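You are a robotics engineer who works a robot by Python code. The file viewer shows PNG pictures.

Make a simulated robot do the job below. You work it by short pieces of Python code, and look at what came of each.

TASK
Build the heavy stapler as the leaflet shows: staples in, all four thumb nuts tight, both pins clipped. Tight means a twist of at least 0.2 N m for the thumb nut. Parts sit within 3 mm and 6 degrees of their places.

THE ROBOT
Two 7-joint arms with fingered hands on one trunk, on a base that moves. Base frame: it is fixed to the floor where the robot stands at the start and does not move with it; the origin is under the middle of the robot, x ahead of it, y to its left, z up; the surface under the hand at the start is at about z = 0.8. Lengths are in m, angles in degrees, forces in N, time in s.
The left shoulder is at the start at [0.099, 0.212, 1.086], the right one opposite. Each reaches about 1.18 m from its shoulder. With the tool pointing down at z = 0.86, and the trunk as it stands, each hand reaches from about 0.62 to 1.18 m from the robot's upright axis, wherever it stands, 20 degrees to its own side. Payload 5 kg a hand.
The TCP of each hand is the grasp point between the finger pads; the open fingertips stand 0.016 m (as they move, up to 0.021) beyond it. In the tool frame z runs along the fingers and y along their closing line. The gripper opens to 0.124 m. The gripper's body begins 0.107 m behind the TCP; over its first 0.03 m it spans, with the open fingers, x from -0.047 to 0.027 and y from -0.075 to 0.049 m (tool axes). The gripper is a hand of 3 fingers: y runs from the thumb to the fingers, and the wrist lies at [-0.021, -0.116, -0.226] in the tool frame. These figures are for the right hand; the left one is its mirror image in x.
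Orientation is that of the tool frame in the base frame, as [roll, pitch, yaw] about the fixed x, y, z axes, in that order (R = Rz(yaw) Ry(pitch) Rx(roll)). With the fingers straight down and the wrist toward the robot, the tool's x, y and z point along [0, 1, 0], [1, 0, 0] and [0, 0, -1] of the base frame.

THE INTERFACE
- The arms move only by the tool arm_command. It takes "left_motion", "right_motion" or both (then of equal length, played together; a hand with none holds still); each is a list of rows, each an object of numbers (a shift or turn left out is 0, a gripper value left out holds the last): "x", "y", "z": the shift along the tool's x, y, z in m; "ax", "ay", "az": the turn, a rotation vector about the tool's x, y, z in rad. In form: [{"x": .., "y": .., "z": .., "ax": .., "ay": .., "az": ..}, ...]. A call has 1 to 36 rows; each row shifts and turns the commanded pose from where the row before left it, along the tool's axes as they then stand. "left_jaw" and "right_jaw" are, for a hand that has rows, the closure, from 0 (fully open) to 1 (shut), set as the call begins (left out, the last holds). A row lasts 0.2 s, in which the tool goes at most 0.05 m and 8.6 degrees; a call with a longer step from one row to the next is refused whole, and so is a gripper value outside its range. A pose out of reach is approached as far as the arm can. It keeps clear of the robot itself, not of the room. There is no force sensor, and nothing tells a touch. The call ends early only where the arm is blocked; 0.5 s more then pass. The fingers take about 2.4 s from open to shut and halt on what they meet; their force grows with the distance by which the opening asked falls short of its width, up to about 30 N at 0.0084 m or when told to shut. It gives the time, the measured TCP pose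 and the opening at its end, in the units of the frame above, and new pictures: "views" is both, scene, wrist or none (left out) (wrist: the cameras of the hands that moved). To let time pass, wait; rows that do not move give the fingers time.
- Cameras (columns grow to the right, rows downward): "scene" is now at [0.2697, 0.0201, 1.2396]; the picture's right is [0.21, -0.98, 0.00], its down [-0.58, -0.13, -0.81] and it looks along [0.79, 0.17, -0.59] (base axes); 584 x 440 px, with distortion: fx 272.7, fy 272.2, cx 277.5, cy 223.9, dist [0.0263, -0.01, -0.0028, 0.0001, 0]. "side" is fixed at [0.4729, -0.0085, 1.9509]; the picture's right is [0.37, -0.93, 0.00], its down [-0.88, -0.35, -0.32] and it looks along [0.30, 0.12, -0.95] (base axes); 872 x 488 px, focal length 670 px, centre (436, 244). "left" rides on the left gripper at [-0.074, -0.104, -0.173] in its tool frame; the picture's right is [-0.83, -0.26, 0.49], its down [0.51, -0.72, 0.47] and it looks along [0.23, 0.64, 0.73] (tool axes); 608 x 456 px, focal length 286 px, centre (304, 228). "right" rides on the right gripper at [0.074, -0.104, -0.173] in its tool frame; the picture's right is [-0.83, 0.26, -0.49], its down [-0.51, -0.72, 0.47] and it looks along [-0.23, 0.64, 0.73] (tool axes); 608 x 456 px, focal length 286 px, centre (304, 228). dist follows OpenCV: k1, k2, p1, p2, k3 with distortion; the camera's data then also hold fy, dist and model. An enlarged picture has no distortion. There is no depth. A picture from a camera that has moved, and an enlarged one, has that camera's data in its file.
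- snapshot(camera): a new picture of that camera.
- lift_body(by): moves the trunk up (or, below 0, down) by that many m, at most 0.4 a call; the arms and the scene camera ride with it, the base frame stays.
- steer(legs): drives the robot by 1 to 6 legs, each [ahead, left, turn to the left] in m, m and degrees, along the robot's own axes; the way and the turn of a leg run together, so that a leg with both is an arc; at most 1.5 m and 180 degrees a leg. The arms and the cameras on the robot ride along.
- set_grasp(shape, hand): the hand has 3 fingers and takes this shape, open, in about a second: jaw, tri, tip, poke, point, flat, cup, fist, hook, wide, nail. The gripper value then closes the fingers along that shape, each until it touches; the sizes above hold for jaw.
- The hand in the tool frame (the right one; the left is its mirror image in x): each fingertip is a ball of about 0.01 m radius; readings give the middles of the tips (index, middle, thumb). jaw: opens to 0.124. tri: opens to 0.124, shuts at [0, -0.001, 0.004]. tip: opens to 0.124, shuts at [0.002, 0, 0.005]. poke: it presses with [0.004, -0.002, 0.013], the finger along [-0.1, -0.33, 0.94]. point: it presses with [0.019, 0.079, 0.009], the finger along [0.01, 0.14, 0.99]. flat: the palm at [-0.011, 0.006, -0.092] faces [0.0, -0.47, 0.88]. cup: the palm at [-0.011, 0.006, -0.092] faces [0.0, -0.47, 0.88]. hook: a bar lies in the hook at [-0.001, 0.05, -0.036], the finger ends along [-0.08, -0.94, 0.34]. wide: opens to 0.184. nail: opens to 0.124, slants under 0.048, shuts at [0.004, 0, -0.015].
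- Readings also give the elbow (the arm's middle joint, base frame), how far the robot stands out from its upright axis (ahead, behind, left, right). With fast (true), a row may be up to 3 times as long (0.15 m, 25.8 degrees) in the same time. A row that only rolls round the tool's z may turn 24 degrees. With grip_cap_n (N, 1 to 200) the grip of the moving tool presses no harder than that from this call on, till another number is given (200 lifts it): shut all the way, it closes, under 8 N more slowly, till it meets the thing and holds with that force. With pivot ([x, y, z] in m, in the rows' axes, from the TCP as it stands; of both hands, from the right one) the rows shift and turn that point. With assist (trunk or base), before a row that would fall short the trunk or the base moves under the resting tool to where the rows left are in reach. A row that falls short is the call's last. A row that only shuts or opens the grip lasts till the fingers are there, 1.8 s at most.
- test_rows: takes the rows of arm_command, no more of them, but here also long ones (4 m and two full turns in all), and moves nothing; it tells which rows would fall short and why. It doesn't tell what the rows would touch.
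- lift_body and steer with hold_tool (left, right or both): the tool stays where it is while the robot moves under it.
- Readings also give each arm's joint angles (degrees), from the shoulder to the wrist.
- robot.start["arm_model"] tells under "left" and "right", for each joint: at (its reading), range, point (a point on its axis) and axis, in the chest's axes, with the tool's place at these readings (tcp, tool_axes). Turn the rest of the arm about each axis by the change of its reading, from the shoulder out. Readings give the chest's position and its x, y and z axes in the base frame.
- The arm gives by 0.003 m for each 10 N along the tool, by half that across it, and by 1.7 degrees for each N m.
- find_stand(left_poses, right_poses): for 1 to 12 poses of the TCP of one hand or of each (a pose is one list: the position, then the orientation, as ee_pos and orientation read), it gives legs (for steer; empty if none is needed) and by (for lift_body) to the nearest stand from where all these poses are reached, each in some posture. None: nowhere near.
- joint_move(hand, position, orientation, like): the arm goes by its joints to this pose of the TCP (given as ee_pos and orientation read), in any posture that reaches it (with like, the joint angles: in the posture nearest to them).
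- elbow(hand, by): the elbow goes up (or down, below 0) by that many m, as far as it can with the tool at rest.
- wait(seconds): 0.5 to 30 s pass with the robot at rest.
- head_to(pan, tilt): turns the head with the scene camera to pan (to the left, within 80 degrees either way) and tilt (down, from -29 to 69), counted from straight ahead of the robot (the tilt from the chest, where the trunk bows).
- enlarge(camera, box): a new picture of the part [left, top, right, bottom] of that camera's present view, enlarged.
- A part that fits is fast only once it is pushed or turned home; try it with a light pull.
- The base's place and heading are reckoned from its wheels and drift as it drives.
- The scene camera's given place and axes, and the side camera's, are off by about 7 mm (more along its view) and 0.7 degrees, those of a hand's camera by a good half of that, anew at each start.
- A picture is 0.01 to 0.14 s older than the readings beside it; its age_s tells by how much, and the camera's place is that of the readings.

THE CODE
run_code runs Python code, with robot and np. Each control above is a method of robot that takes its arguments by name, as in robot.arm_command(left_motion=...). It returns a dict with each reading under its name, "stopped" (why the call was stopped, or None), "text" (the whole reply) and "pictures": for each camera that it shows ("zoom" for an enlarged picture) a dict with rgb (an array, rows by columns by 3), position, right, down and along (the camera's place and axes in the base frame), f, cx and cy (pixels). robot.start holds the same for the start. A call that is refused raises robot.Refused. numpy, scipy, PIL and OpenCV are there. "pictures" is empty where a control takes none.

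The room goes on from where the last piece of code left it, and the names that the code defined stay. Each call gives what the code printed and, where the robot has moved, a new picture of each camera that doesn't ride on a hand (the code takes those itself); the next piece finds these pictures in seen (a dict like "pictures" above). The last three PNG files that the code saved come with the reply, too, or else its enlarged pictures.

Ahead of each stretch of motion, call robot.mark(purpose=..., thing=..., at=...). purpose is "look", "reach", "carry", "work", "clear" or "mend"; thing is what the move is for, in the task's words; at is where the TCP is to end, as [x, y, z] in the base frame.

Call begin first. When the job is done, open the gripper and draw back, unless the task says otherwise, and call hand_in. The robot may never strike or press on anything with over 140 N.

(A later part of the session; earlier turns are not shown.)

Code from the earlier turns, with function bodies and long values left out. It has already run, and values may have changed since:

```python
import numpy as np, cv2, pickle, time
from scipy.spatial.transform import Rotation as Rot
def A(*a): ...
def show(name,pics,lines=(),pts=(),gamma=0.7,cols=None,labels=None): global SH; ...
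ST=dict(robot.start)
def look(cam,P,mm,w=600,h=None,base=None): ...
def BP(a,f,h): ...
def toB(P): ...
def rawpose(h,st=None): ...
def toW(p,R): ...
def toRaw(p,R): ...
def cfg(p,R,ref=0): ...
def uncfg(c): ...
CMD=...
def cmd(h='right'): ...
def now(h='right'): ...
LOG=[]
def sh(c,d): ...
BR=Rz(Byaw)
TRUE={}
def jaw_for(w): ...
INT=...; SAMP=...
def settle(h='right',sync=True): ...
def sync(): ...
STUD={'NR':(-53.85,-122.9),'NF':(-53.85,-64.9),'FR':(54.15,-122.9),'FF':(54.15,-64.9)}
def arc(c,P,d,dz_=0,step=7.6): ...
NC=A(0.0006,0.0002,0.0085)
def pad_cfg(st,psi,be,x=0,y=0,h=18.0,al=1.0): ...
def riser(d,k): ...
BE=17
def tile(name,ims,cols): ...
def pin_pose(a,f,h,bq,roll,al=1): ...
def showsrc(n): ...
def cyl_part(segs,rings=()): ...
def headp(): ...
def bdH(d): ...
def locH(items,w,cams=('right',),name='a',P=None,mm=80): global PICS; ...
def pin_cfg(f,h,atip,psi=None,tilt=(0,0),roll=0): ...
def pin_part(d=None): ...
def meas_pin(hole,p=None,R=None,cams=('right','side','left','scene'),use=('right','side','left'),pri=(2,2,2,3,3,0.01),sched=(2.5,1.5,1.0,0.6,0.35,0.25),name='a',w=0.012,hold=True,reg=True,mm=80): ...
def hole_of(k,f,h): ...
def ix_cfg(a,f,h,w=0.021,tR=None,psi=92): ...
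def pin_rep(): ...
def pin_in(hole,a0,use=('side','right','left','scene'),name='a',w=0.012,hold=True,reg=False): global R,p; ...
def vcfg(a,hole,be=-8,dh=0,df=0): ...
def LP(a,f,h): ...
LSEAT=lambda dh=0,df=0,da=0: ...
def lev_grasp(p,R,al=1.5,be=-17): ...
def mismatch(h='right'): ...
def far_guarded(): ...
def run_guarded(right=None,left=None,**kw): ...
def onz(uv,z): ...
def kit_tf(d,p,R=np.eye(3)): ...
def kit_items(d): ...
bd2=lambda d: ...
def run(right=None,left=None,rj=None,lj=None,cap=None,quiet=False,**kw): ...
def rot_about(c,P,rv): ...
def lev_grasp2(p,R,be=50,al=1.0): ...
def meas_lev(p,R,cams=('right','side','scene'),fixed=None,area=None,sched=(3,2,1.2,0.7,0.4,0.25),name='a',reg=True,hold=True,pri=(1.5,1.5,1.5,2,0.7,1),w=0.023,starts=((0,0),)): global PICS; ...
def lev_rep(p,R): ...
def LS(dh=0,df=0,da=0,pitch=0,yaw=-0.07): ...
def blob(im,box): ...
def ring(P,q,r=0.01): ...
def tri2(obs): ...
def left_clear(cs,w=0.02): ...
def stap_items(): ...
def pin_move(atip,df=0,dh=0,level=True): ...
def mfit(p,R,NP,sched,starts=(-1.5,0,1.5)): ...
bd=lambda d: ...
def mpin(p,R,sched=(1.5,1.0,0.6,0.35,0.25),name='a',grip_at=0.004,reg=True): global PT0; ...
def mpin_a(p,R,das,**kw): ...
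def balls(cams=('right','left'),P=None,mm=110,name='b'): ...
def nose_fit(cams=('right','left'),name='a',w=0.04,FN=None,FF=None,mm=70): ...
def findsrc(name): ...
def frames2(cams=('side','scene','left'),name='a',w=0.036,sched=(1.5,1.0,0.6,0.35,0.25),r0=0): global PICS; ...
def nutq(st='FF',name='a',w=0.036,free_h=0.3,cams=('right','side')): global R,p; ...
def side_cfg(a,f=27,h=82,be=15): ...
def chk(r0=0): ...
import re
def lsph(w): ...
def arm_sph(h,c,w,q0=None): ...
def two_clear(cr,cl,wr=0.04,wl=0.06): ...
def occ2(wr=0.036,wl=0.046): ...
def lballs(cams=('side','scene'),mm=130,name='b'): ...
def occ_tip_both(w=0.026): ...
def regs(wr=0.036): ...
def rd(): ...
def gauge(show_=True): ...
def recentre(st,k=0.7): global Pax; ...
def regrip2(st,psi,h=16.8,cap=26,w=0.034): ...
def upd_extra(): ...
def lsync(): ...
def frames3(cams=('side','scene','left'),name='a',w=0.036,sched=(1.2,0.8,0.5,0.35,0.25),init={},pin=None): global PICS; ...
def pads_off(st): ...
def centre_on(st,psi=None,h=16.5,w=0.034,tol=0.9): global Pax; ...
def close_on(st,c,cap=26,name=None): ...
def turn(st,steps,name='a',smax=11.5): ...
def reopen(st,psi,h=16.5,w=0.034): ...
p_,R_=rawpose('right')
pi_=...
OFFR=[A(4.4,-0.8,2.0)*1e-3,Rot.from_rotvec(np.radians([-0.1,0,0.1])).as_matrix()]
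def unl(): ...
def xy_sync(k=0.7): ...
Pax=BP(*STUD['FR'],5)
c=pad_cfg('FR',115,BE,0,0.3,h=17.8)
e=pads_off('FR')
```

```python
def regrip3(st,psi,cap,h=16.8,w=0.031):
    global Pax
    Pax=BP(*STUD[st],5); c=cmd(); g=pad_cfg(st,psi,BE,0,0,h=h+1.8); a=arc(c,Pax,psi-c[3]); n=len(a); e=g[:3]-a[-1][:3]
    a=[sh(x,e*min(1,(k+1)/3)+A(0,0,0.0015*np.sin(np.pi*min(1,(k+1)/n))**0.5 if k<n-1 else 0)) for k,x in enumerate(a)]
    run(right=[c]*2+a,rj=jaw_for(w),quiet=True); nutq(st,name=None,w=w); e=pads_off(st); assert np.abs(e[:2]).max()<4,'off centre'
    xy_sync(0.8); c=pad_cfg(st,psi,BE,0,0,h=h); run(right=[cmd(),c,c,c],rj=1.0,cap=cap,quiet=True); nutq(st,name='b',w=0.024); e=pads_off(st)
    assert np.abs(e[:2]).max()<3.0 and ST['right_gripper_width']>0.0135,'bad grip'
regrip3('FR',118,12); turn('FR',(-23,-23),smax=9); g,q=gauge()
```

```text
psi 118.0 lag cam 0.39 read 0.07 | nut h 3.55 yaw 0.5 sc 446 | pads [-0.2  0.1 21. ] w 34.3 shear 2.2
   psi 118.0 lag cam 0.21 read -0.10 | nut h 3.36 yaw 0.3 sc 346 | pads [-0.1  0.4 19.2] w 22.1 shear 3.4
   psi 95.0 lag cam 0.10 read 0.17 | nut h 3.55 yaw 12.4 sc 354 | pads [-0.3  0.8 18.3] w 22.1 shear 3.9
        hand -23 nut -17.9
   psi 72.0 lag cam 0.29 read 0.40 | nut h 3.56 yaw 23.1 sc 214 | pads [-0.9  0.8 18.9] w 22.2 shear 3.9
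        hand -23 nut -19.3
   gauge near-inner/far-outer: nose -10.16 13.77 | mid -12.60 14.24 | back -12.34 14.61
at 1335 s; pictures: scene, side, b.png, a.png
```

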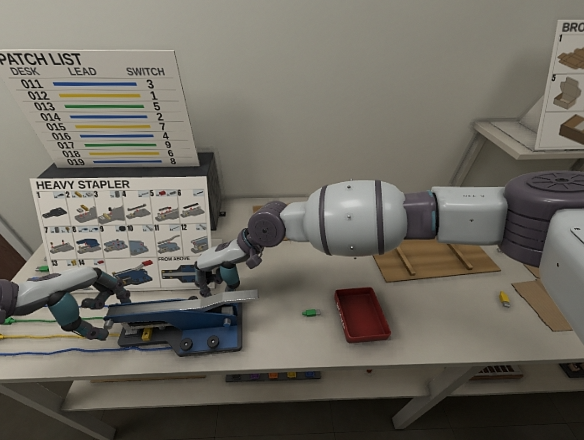

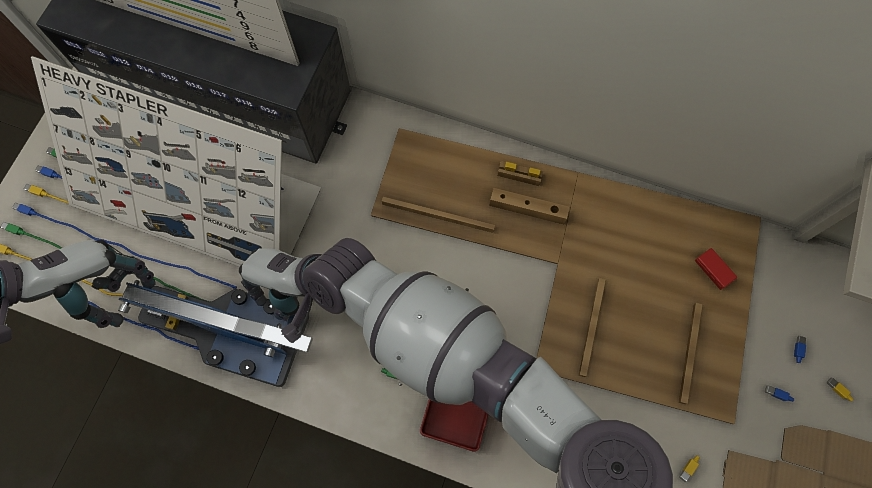

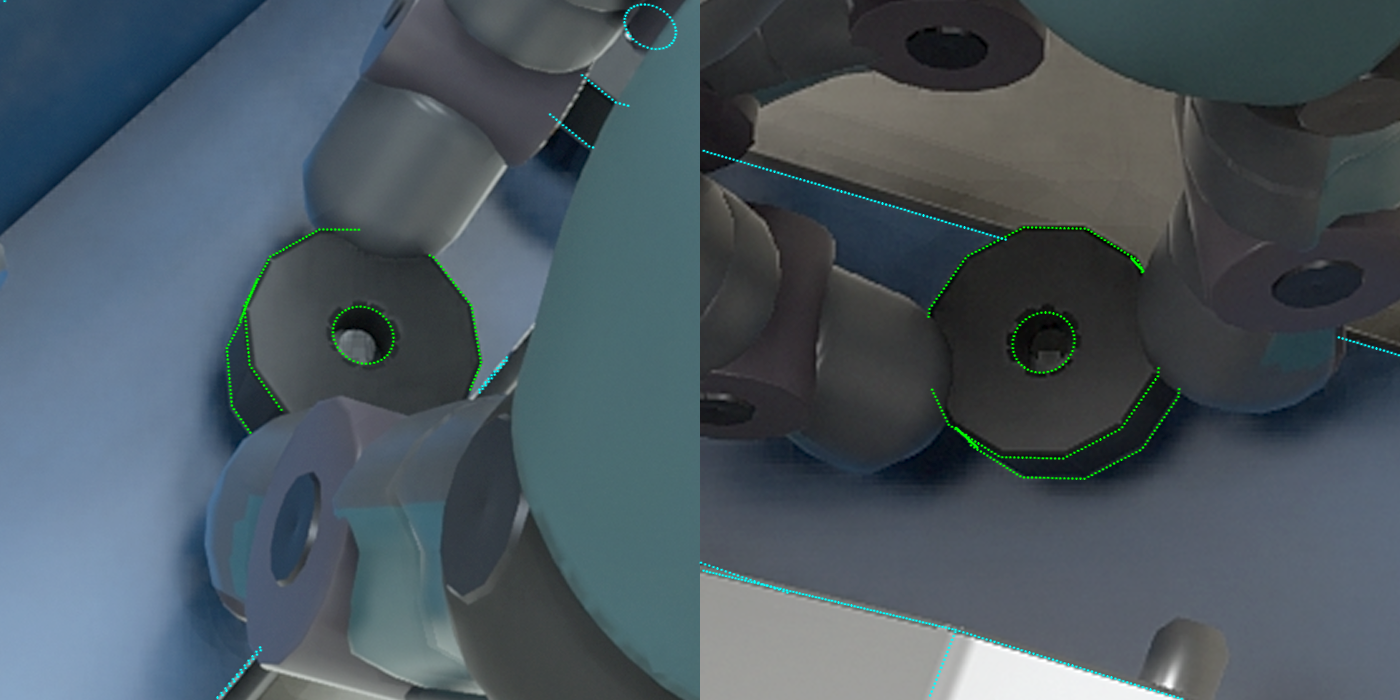

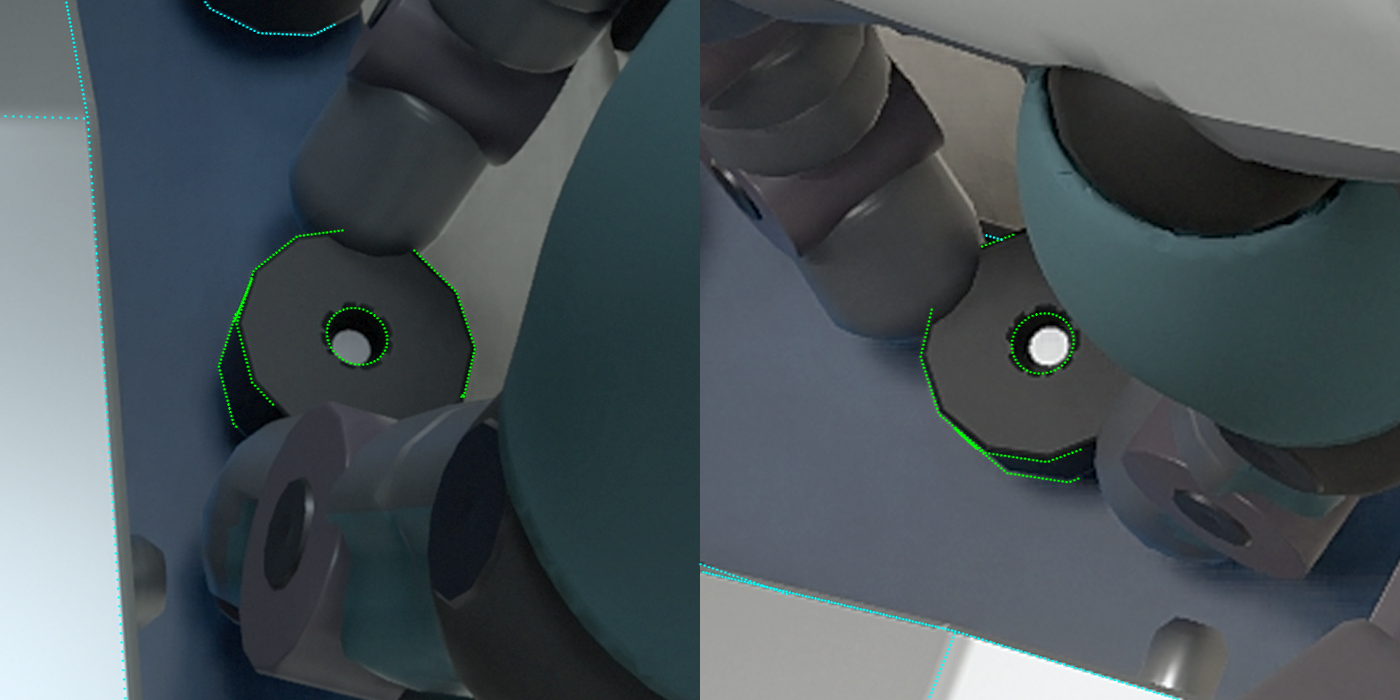

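```python
OFFR[0][2]=0.0032; unl()
regrip3('FR',118,18); turn('FR',(-23,-23),smax=9); g,q=gauge()
```

```text
psi 118.0 lag cam 0.21 read -0.04 | nut h 3.59 yaw 23.4 sc 463 | pads [ 1.4  0.1 19.4] w 30.6 shear 1.5
   psi 118.0 lag cam 0.11 read -0.21 | nut h 3.45 yaw 22.3 sc 349 | pads [ 1.5 -0.6 18.6] w 18.7 shear 4.5
   psi 95.0 lag cam 0.33 read 0.39 | nut h 3.57 yaw 22.7 sc 331 | pads [ 0.5 -0.8 18.2] w 18.0 shear 7.0
        hand -23 nut --0.4
   psi 72.0 lag cam 0.33 read 0.27 | nut h 3.43 yaw 4.8 sc 240 | pads [ 0.  -0.9 17.5] w 17.0 shear 4.9
        hand -23 nut -18.0
   gauge near-inner/far-outer: nose -10.13 13.80 | mid -12.60 14.27 | back -12.34 14.62
at 1342 s; pictures: scene, side, b.png, a.png
```

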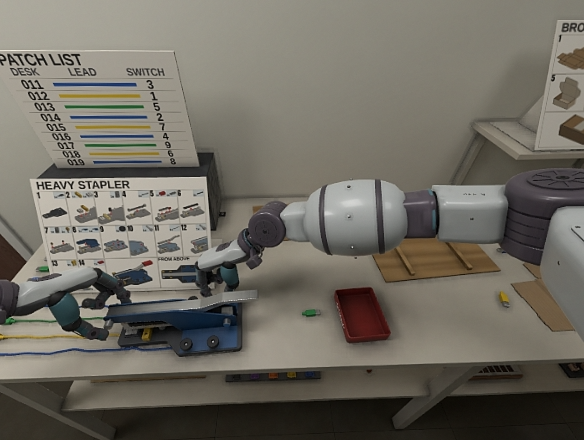

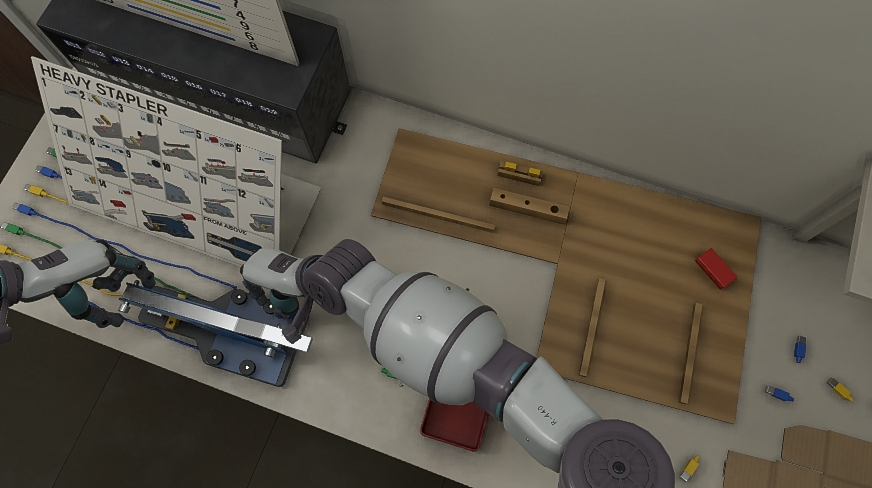

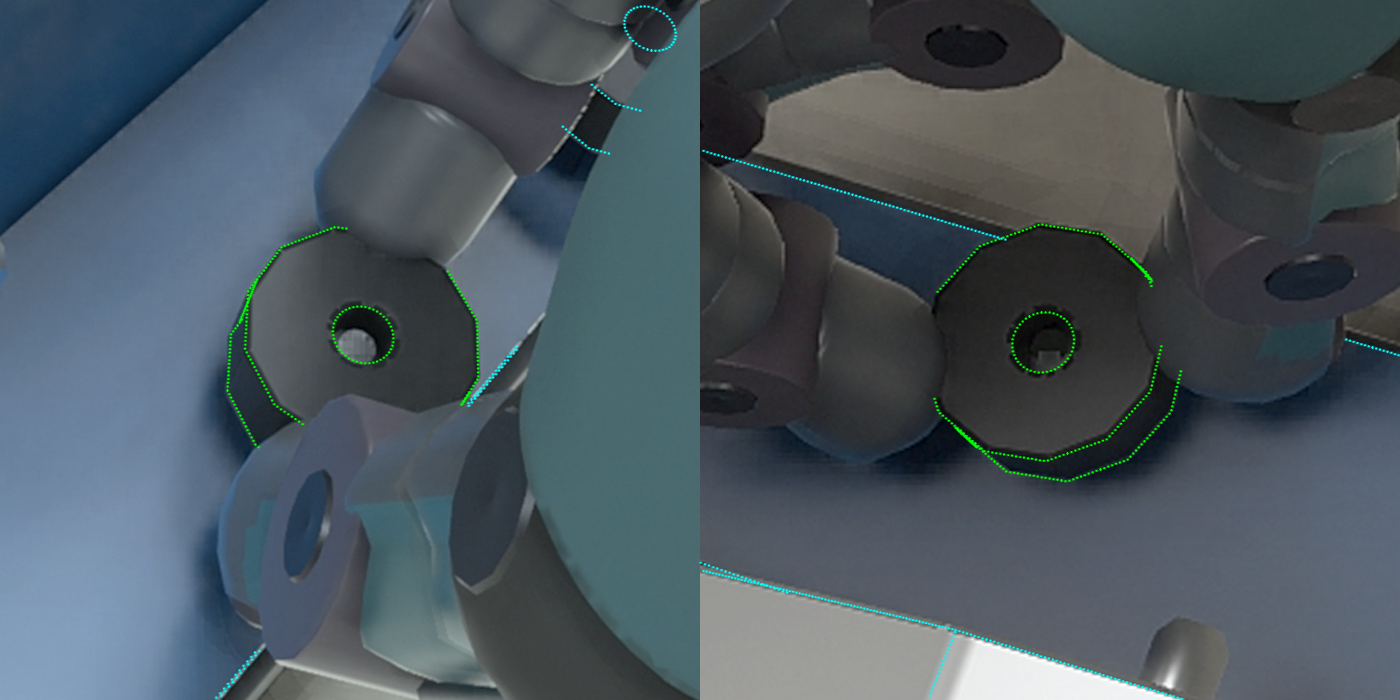

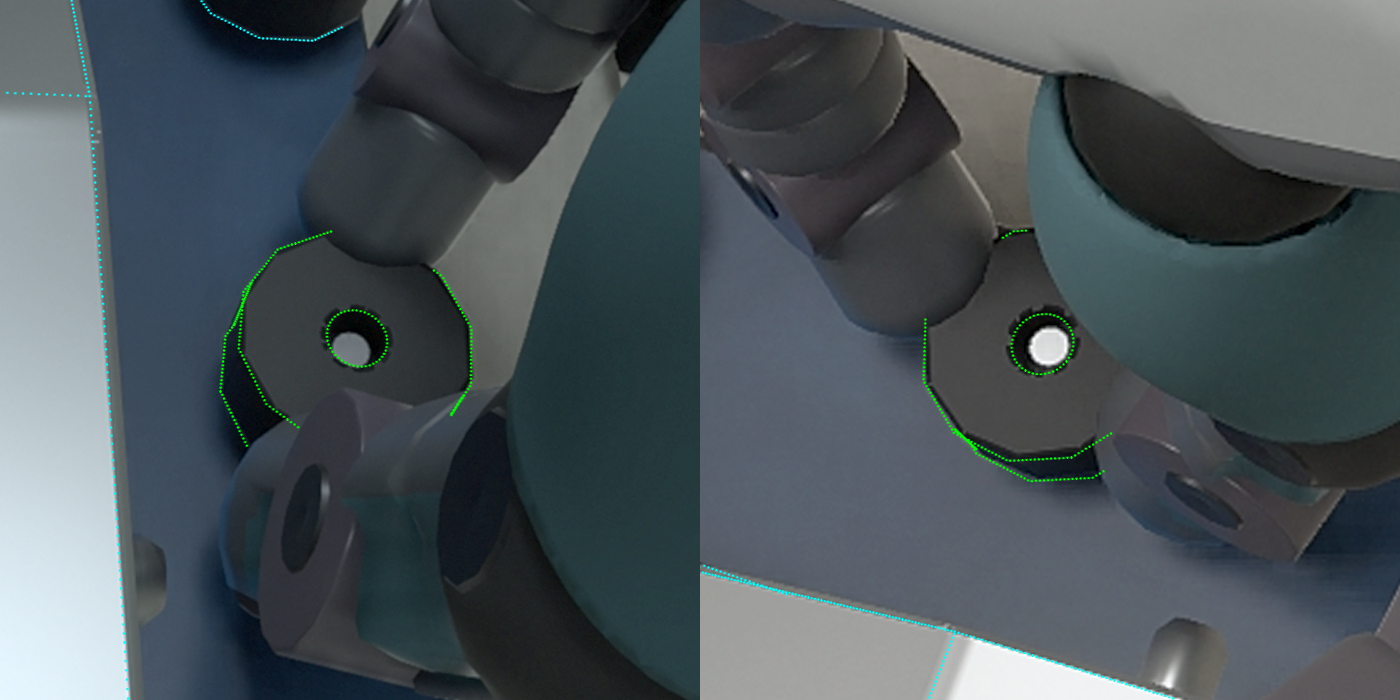

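```python
regrip3('FR',118,24,h=16.6); turn('FR',(-16,-15,-15),smax=10.5); g,q=gauge()
```

```text
psi 118.0 lag cam 0.28 read -0.06 | nut h 3.49 yaw 9.2 sc 453 | pads [ 0.  -0.5 19.9] w 31.4 shear 1.2
   psi 118.0 lag cam 0.20 read -0.13 | nut h 3.42 yaw 8.1 sc 339 | pads [ 0.3 -0.7 18.4] w 20.0 shear 1.7
   psi 102.0 lag cam 0.77 read 0.62 | nut h 3.55 yaw 3.5 sc 332 | pads [-1.2 -1.  18.9] w 19.5 shear 6.0
        hand -16 nut -4.6
   psi 87.0 lag cam 0.33 read 0.35 | nut h 3.44 yaw 24.1 sc 277 | pads [-1.2  0.2 17.6] w 19.1 shear 6.0
        hand -15 nut -9.4
   psi 72.0 lag cam 0.61 read 0.55 | nut h 3.46 yaw 2.6 sc 233 | pads [-0.9 -0.1 17.4] w 19.2 shear 5.7
        hand -15 nut -21.5
   gauge near-inner/far-outer: nose -10.14 13.92 | mid -12.60 14.35 | back -12.33 14.67
at 1351 s; pictures: scene, side, b.png, a.png
```

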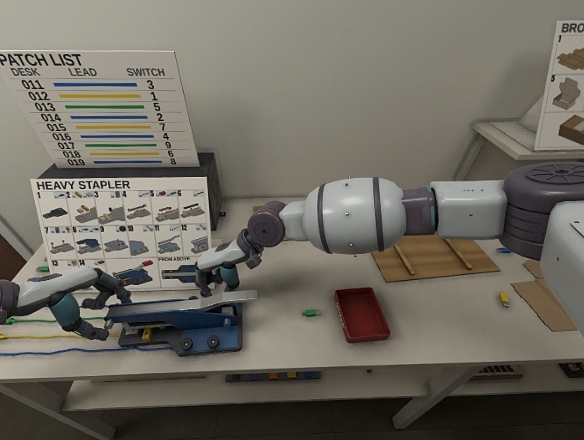

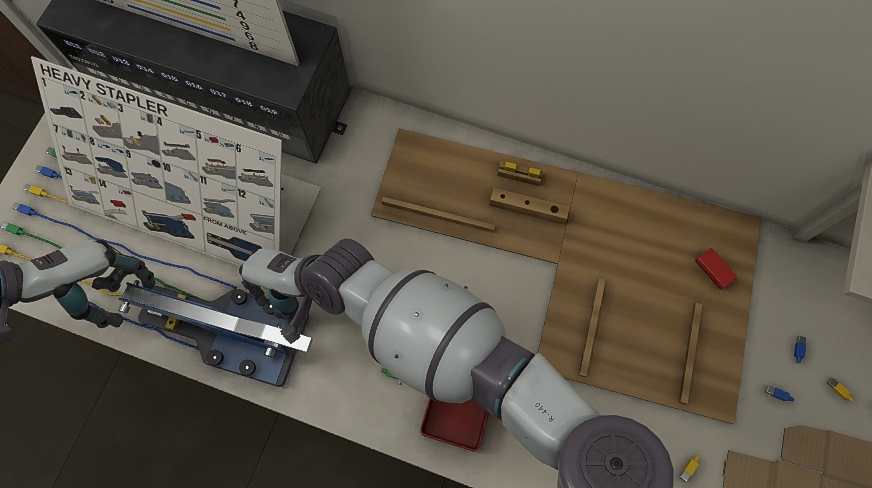

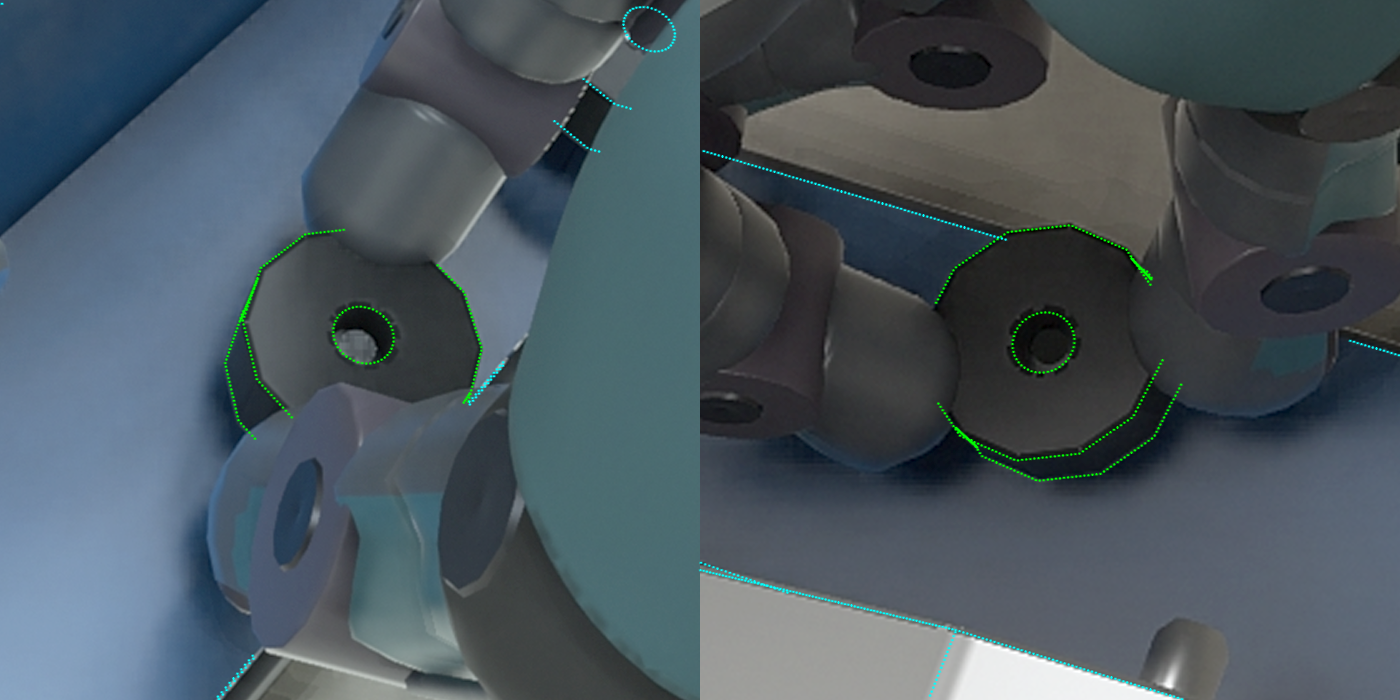

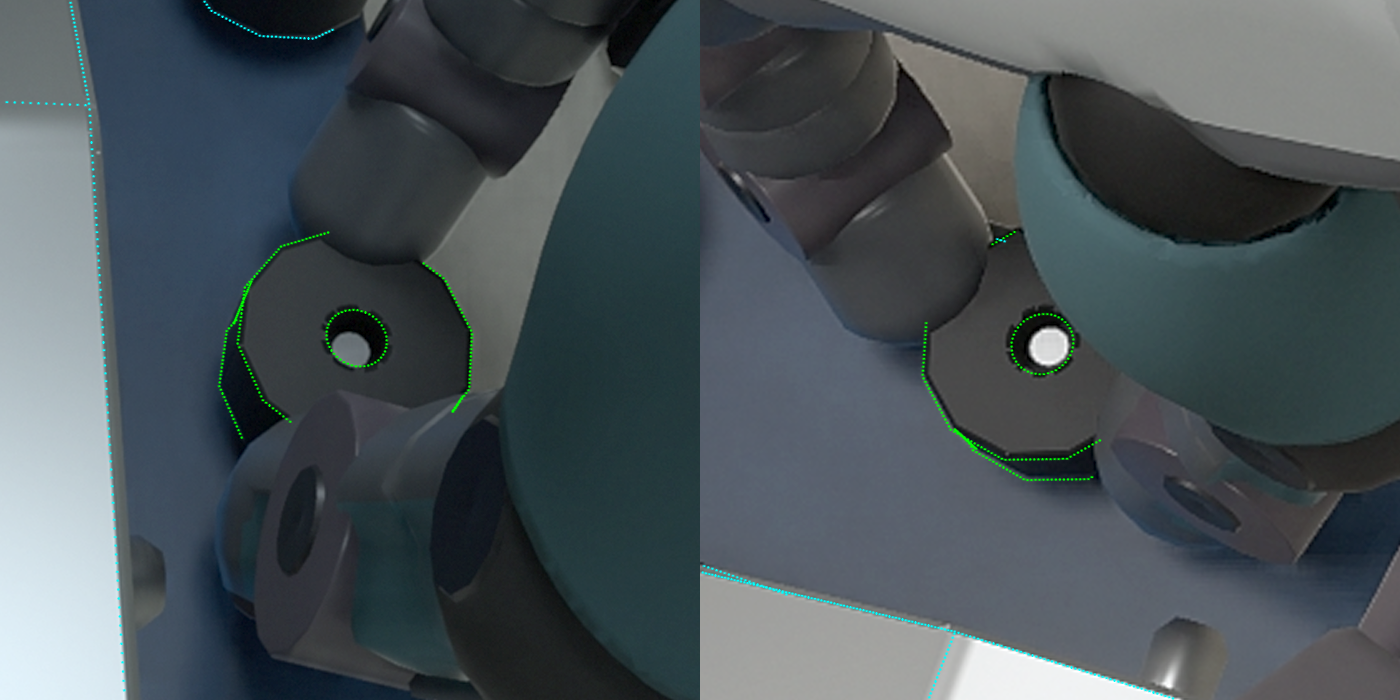

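```python
regrip3('FR',118,26,h=16.5); turn('FR',(-22,-12,-12),smax=10.5); g,q=gauge()
```

```text
psi 118.0 lag cam 0.15 read -0.24 | nut h 3.64 yaw 3.5 sc 449 | pads [ 0.1  0.9 18.9] w 33.1 shear 0.2
   psi 118.0 lag cam 0.15 read -0.21 | nut h 3.67 yaw 3.2 sc 344 | pads [ 0.   0.1 18.5] w 19.9 shear 3.2
   psi 96.0 lag cam 0.15 read 0.06 | nut h 3.65 yaw 3.6 sc 318 | pads [ 2.6  0.6 17.7] w 19.0 shear 3.9
        hand -22 nut --0.4
   psi 84.0 lag cam 0.25 read 0.28 | nut h 3.50 yaw 1.9 sc 300 | pads [ 0.9  0.6 16.5] w 19.0 shear 4.3
        hand -12 nut -1.7
   psi 72.0 lag cam 0.33 read 0.30 | nut h 3.46 yaw 26.5 sc 220 | pads [-0.3  0.6 16.8] w 19.0 shear 5.3
        hand -12 nut -5.4
   gauge near-inner/far-outer: nose -10.15 13.96 | mid -12.61 14.38 | back -12.34 14.69
at 1359 s; pictures: scene, side, b.png, a.png
```

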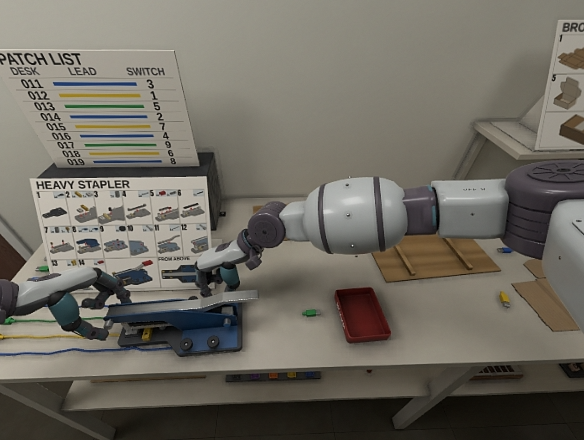

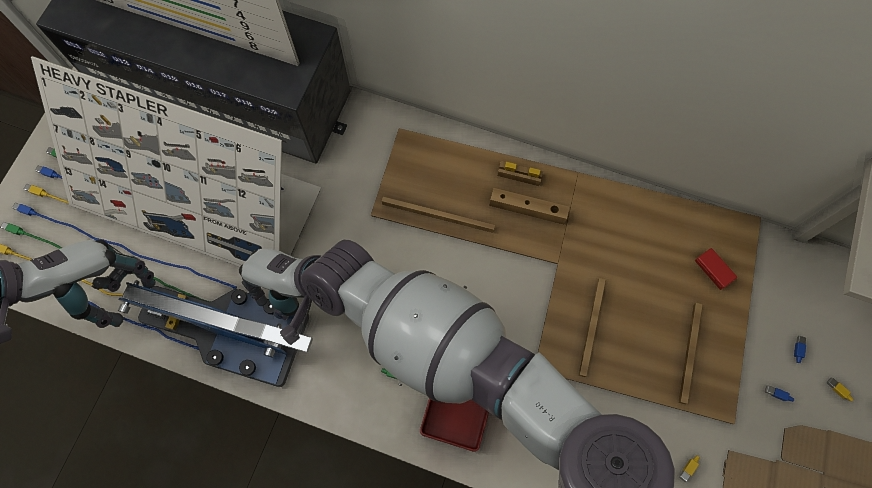

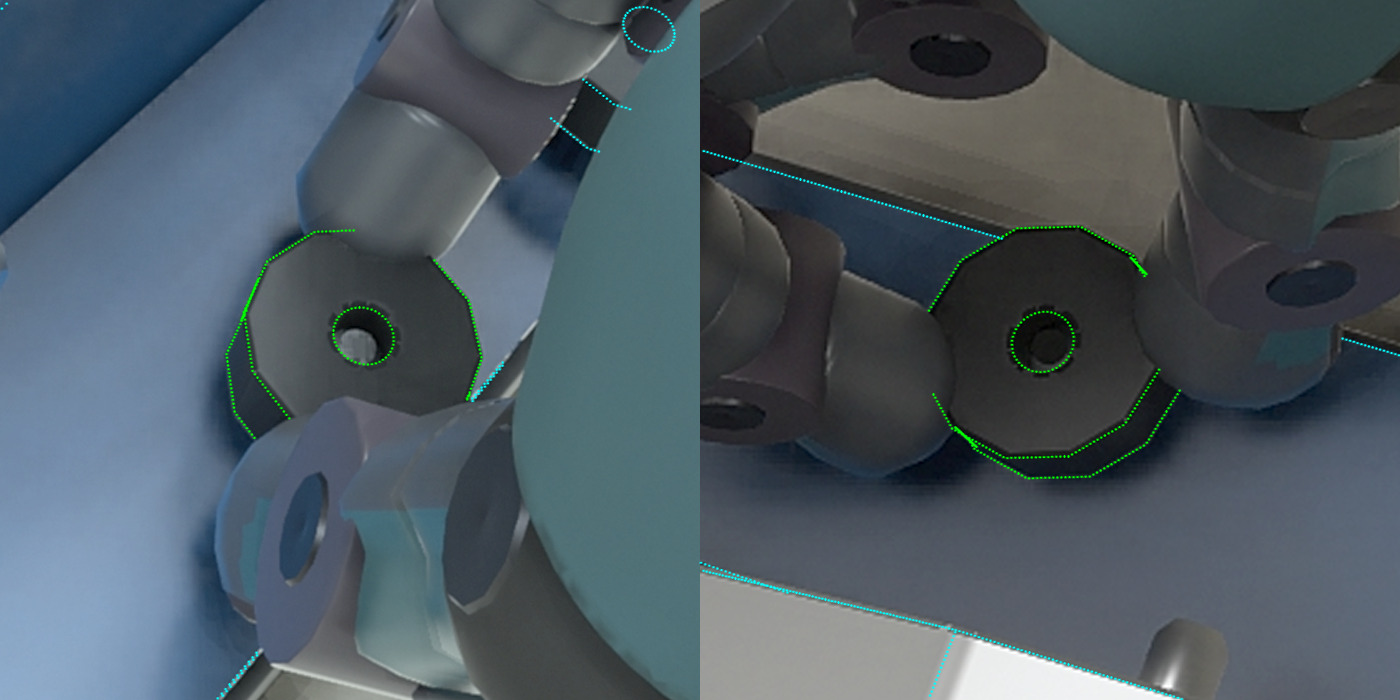

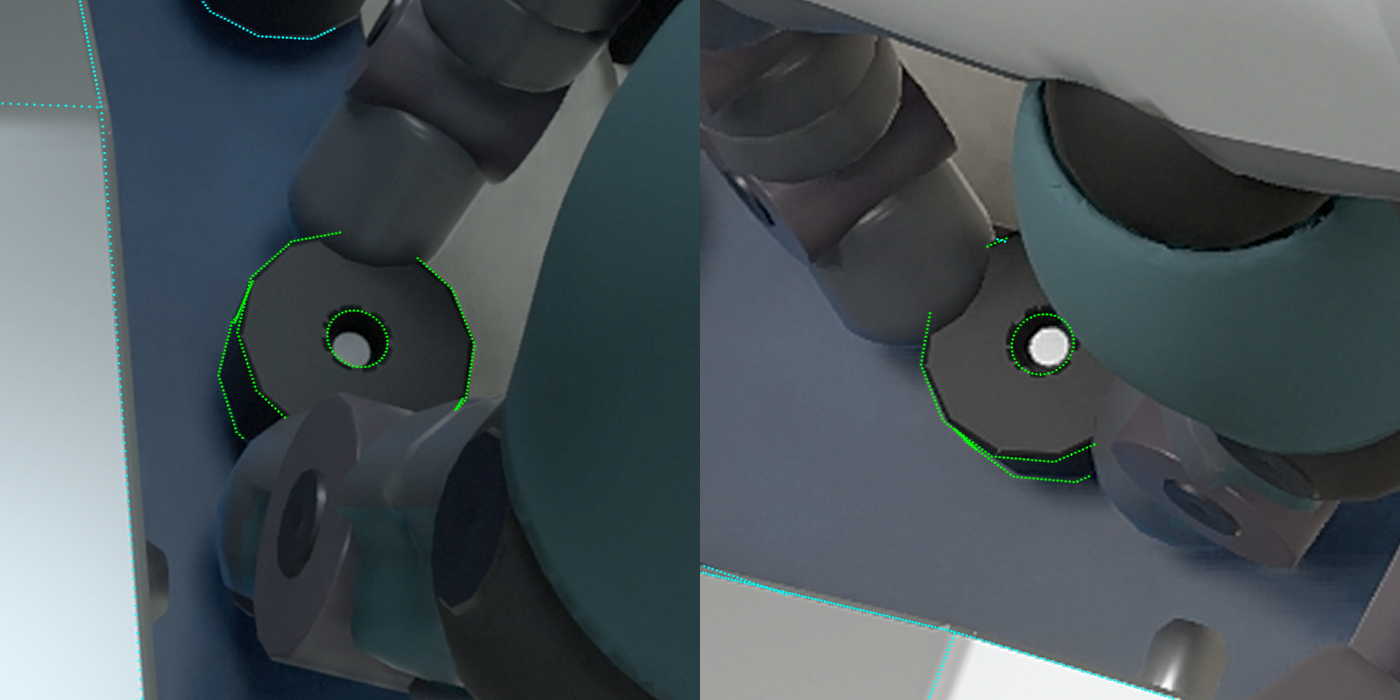

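```python
def swing(st,psi,h,w=0.028,y=0.0):
    global Pax
    Pax=BP(*STUD[st],5); c=cmd(); g=pad_cfg(st,psi,BE,0,y,h=h); a=arc(c,Pax,psi-c[3]); n=len(a); e=g[:3]-a[-1][:3]
    a=[sh(x,e*min(1,max(0,(k+4-n)/3))+A(0,0,0.003*np.sin(np.pi*min(1,(k+1)/n))**0.5 if k<n-1 else 0)) for k,x in enumerate(a)]
    run(right=[c]*2+a+[g],rj=jaw_for(w),quiet=True); nutq(st,name='b',w=w); print('      ',np.round(np.array(ST['right_fingertips'])*1e3,1).tolist())
swing('FR',121,15.8)
```

```text
psi 121.0 lag cam 0.34 read 0.13 | nut h 3.49 yaw 28.6 sc 402 | pads [ 0.9 -0.4 18.1] w 27.3 shear 0.9
       [[1.1, 24.3, 5.3], [-12.2, -4.4, -56.9], [0.2, -25.5, 4.0]]
at 1363 s; pictures: scene, side, b.png
```

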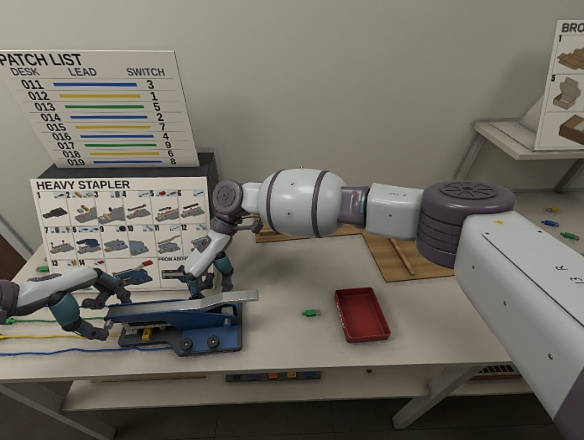

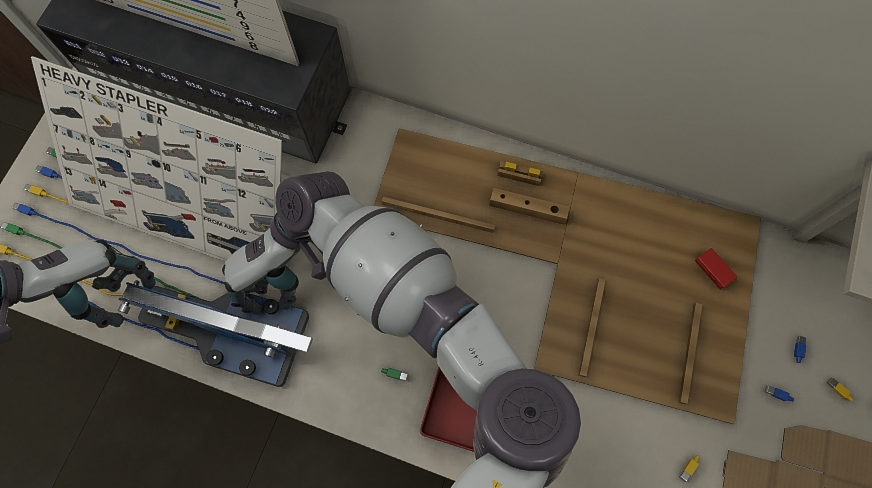

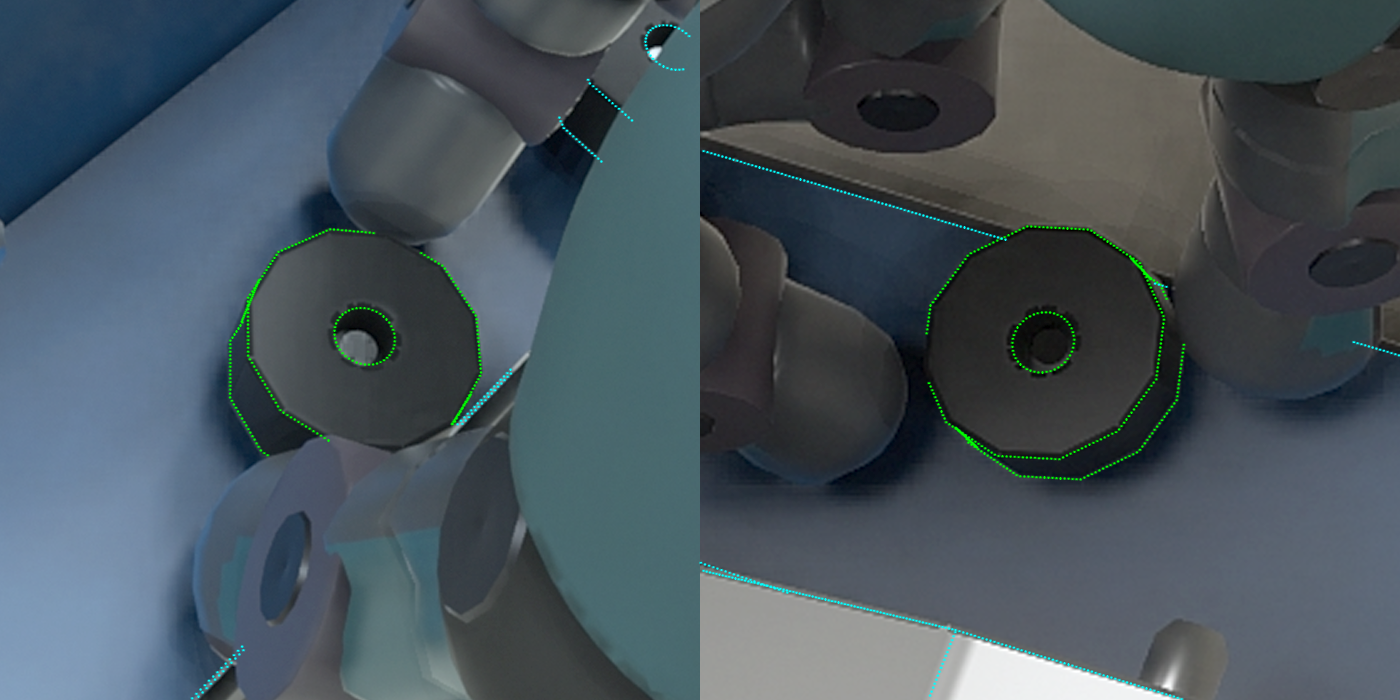

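```python
settle(sync=False); print(np.round((now()-cmd())*A(1e3,1e3,1e3,1,1,1),2))
for t in LOG[-26:]:
    m=re.search(r'right_ee_pos: (.*)\nright_orientation: (.*)\nright_gripper_width: (.*)',t); print(m.groups())
balls(cams=('right','side'),mm=110)
```

```text
true right [0.6242 0.3477 0.8369] [121.34   0.42  17.18] true-cmd [ 0.9  -0.24  2.31  0.34 -0.58  0.18]
[-1.42 -0.72 -0.92  0.13  0.02 -0.14]
('[0.6186, 0.3449, 0.8398]', '[178.0, -16.5, -174.7]', '0.0116')
('[0.6151, 0.3464, 0.8391]', '[177.5, -16.9, -155.7]', '0.0348')
('[0.6168, 0.3464, 0.8382]', '[177.1, -16.6, -155.3]', '0.0273')
('[0.6161, 0.349, 0.8403]', '[178.0, -16.4, -154.8]', '0.0322')
('[0.6163, 0.3478, 0.8389]', '[178.5, -16.6, -154.5]', '0.0246')
('[0.6167, 0.3489, 0.84]', '[178.7, -17.0, -175.3]', '0.0202')
('[0.617, 0.3474, 0.8408]', '[178.8, -17.0, 163.7]', '0.0202')
('[0.6159, 0.3485, 0.8408]', '[178.5, -16.8, -151.4]', '0.0343')
('[0.6163, 0.3476, 0.8406]', '[178.6, -16.9, -151.6]', '0.0221')
('[0.6171, 0.348, 0.8401]', '[178.5, -17.0, -174.3]', '0.0221')
('[0.6175, 0.3478, 0.8397]', '[178.3, -17.4, 163.0]', '0.0222')
('[0.6173, 0.3485, 0.8391]', '[178.8, -16.7, -151.6]', '0.0306')
('[0.6194, 0.3467, 0.8381]', '[178.9, -16.7, -151.8]', '0.0187')
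('[0.6189, 0.3467, 0.8402]', '[178.9, -16.7, -174.2]', '0.018')
('[0.6171, 0.3444, 0.8393]', '[178.5, -17.1, 162.8]', '0.017')
('[0.6162, 0.3466, 0.8389]', '[178.4, -16.8, -151.5]', '0.0314')
('[0.6172, 0.3479, 0.8386]', '[178.5, -16.8, -151.6]', '0.02')
('[0.616, 0.3468, 0.8395]', '[179.0, -16.9, -167.0]', '0.0195')
('[0.6163, 0.3468, 0.8397]', '[178.8, -17.1, 177.8]', '0.0191')
('[0.6178, 0.3448, 0.8392]', '[178.8, -17.2, 163.0]', '0.0192')
('[0.6171, 0.3491, 0.8385]', '[178.8, -16.7, -151.8]', '0.0331')
('[0.616, 0.3491, 0.8389]', '[178.9, -16.7, -151.8]', '0.0199')
('[0.6198, 0.3473, 0.8392]', '[178.8, -16.7, -173.5]', '0.019')
('[0.6181, 0.3474, 0.8391]', '[178.9, -17.1, 174.7]', '0.019')
('[0.6178, 0.3458, 0.8383]', '[178.6, -16.9, 162.8]', '0.019')
('[0.6171, 0.3478, 0.8373]', '[178.7, -16.9, -148.4]', '0.0273')
   index [  43.8 -102.4   18.2] thumb [  66.8 -146.6   17.8] w 0.0273
at 1363 s; pictures: b.png
```

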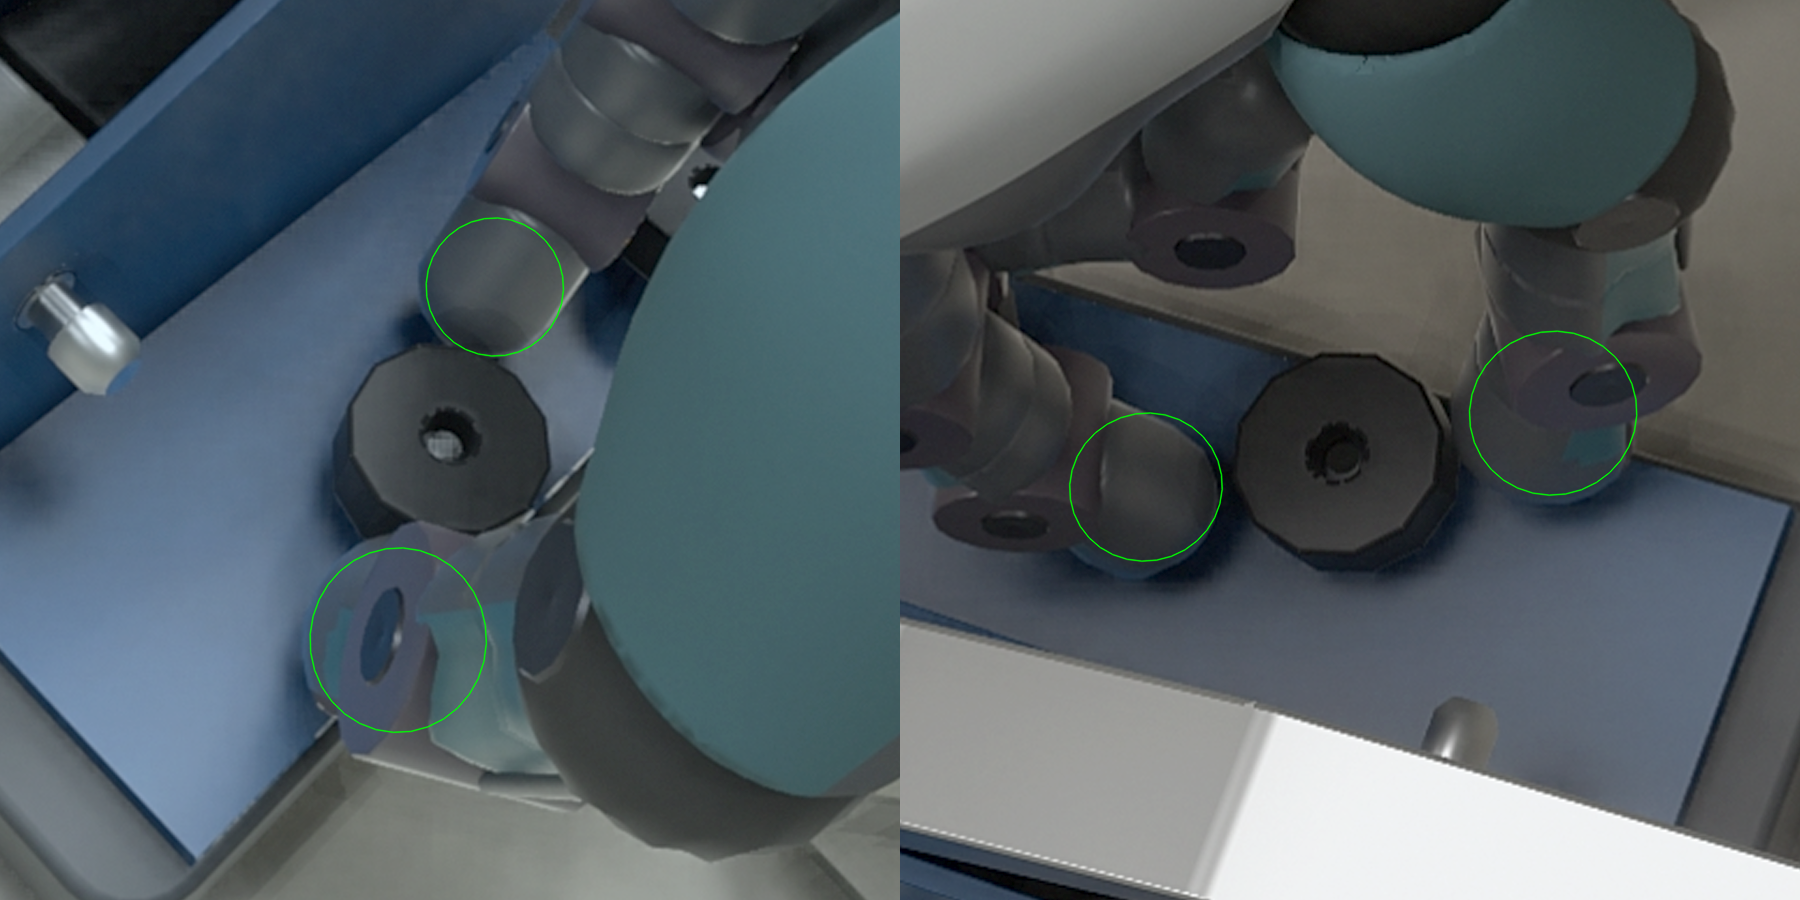

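```python
c=sh(cmd(),BR@A(-0.0006,0.0002,-0.0003)); run(right=[c]*5,rj=1.0,cap=28,quiet=True); nutq('FR',name='b',w=0.024)
turn('FR',(-18,-10,-10,-10),smax=10.5); g,q=gauge()
```

```text
psi 121.0 lag cam 0.04 read 0.12 | nut h 3.51 yaw 29.1 sc 319 | pads [ 1.8 -1.3 18.8] w 14.7 shear 3.6
   psi 103.0 lag cam 0.60 read 0.47 | nut h 3.62 yaw 28.0 sc 300 | pads [-0.2 -1.8 19.3] w 14.1 shear 10.1
        hand -18 nut -1.0
   psi 93.0 lag cam 0.98 read 1.03 | nut h 3.53 yaw 21.2 sc 297 | pads [-0.  -0.9 17.5] w 13.9 shear 10.1
        hand -10 nut -6.9
   psi 83.0 lag cam 0.66 read 0.79 | nut h 3.49 yaw 22.2 sc 395 | pads [ 6.5 -1.4 16.4] w 14.0 shear 5.7
        hand -10 nut --1.0
Traceback (most recent call last):
  File "code489", line 2, in <module>
    turn('FR',(-18,-10,-10,-10),smax=10.5); g,q=gauge()
    ~~~~^^^^^^^^^^^^^^^^^^^^^^^^^^^^^^^^^^
  File "code476", line 16, in turn
    assert np.abs(e[:2]).max()<4.8,'grip drifting'
           ^^^^^^^^^^^^^^^^^^^^^^^
AssertionError: grip drifting
at 1368 s; pictures: scene, side, b.png, a.png
```

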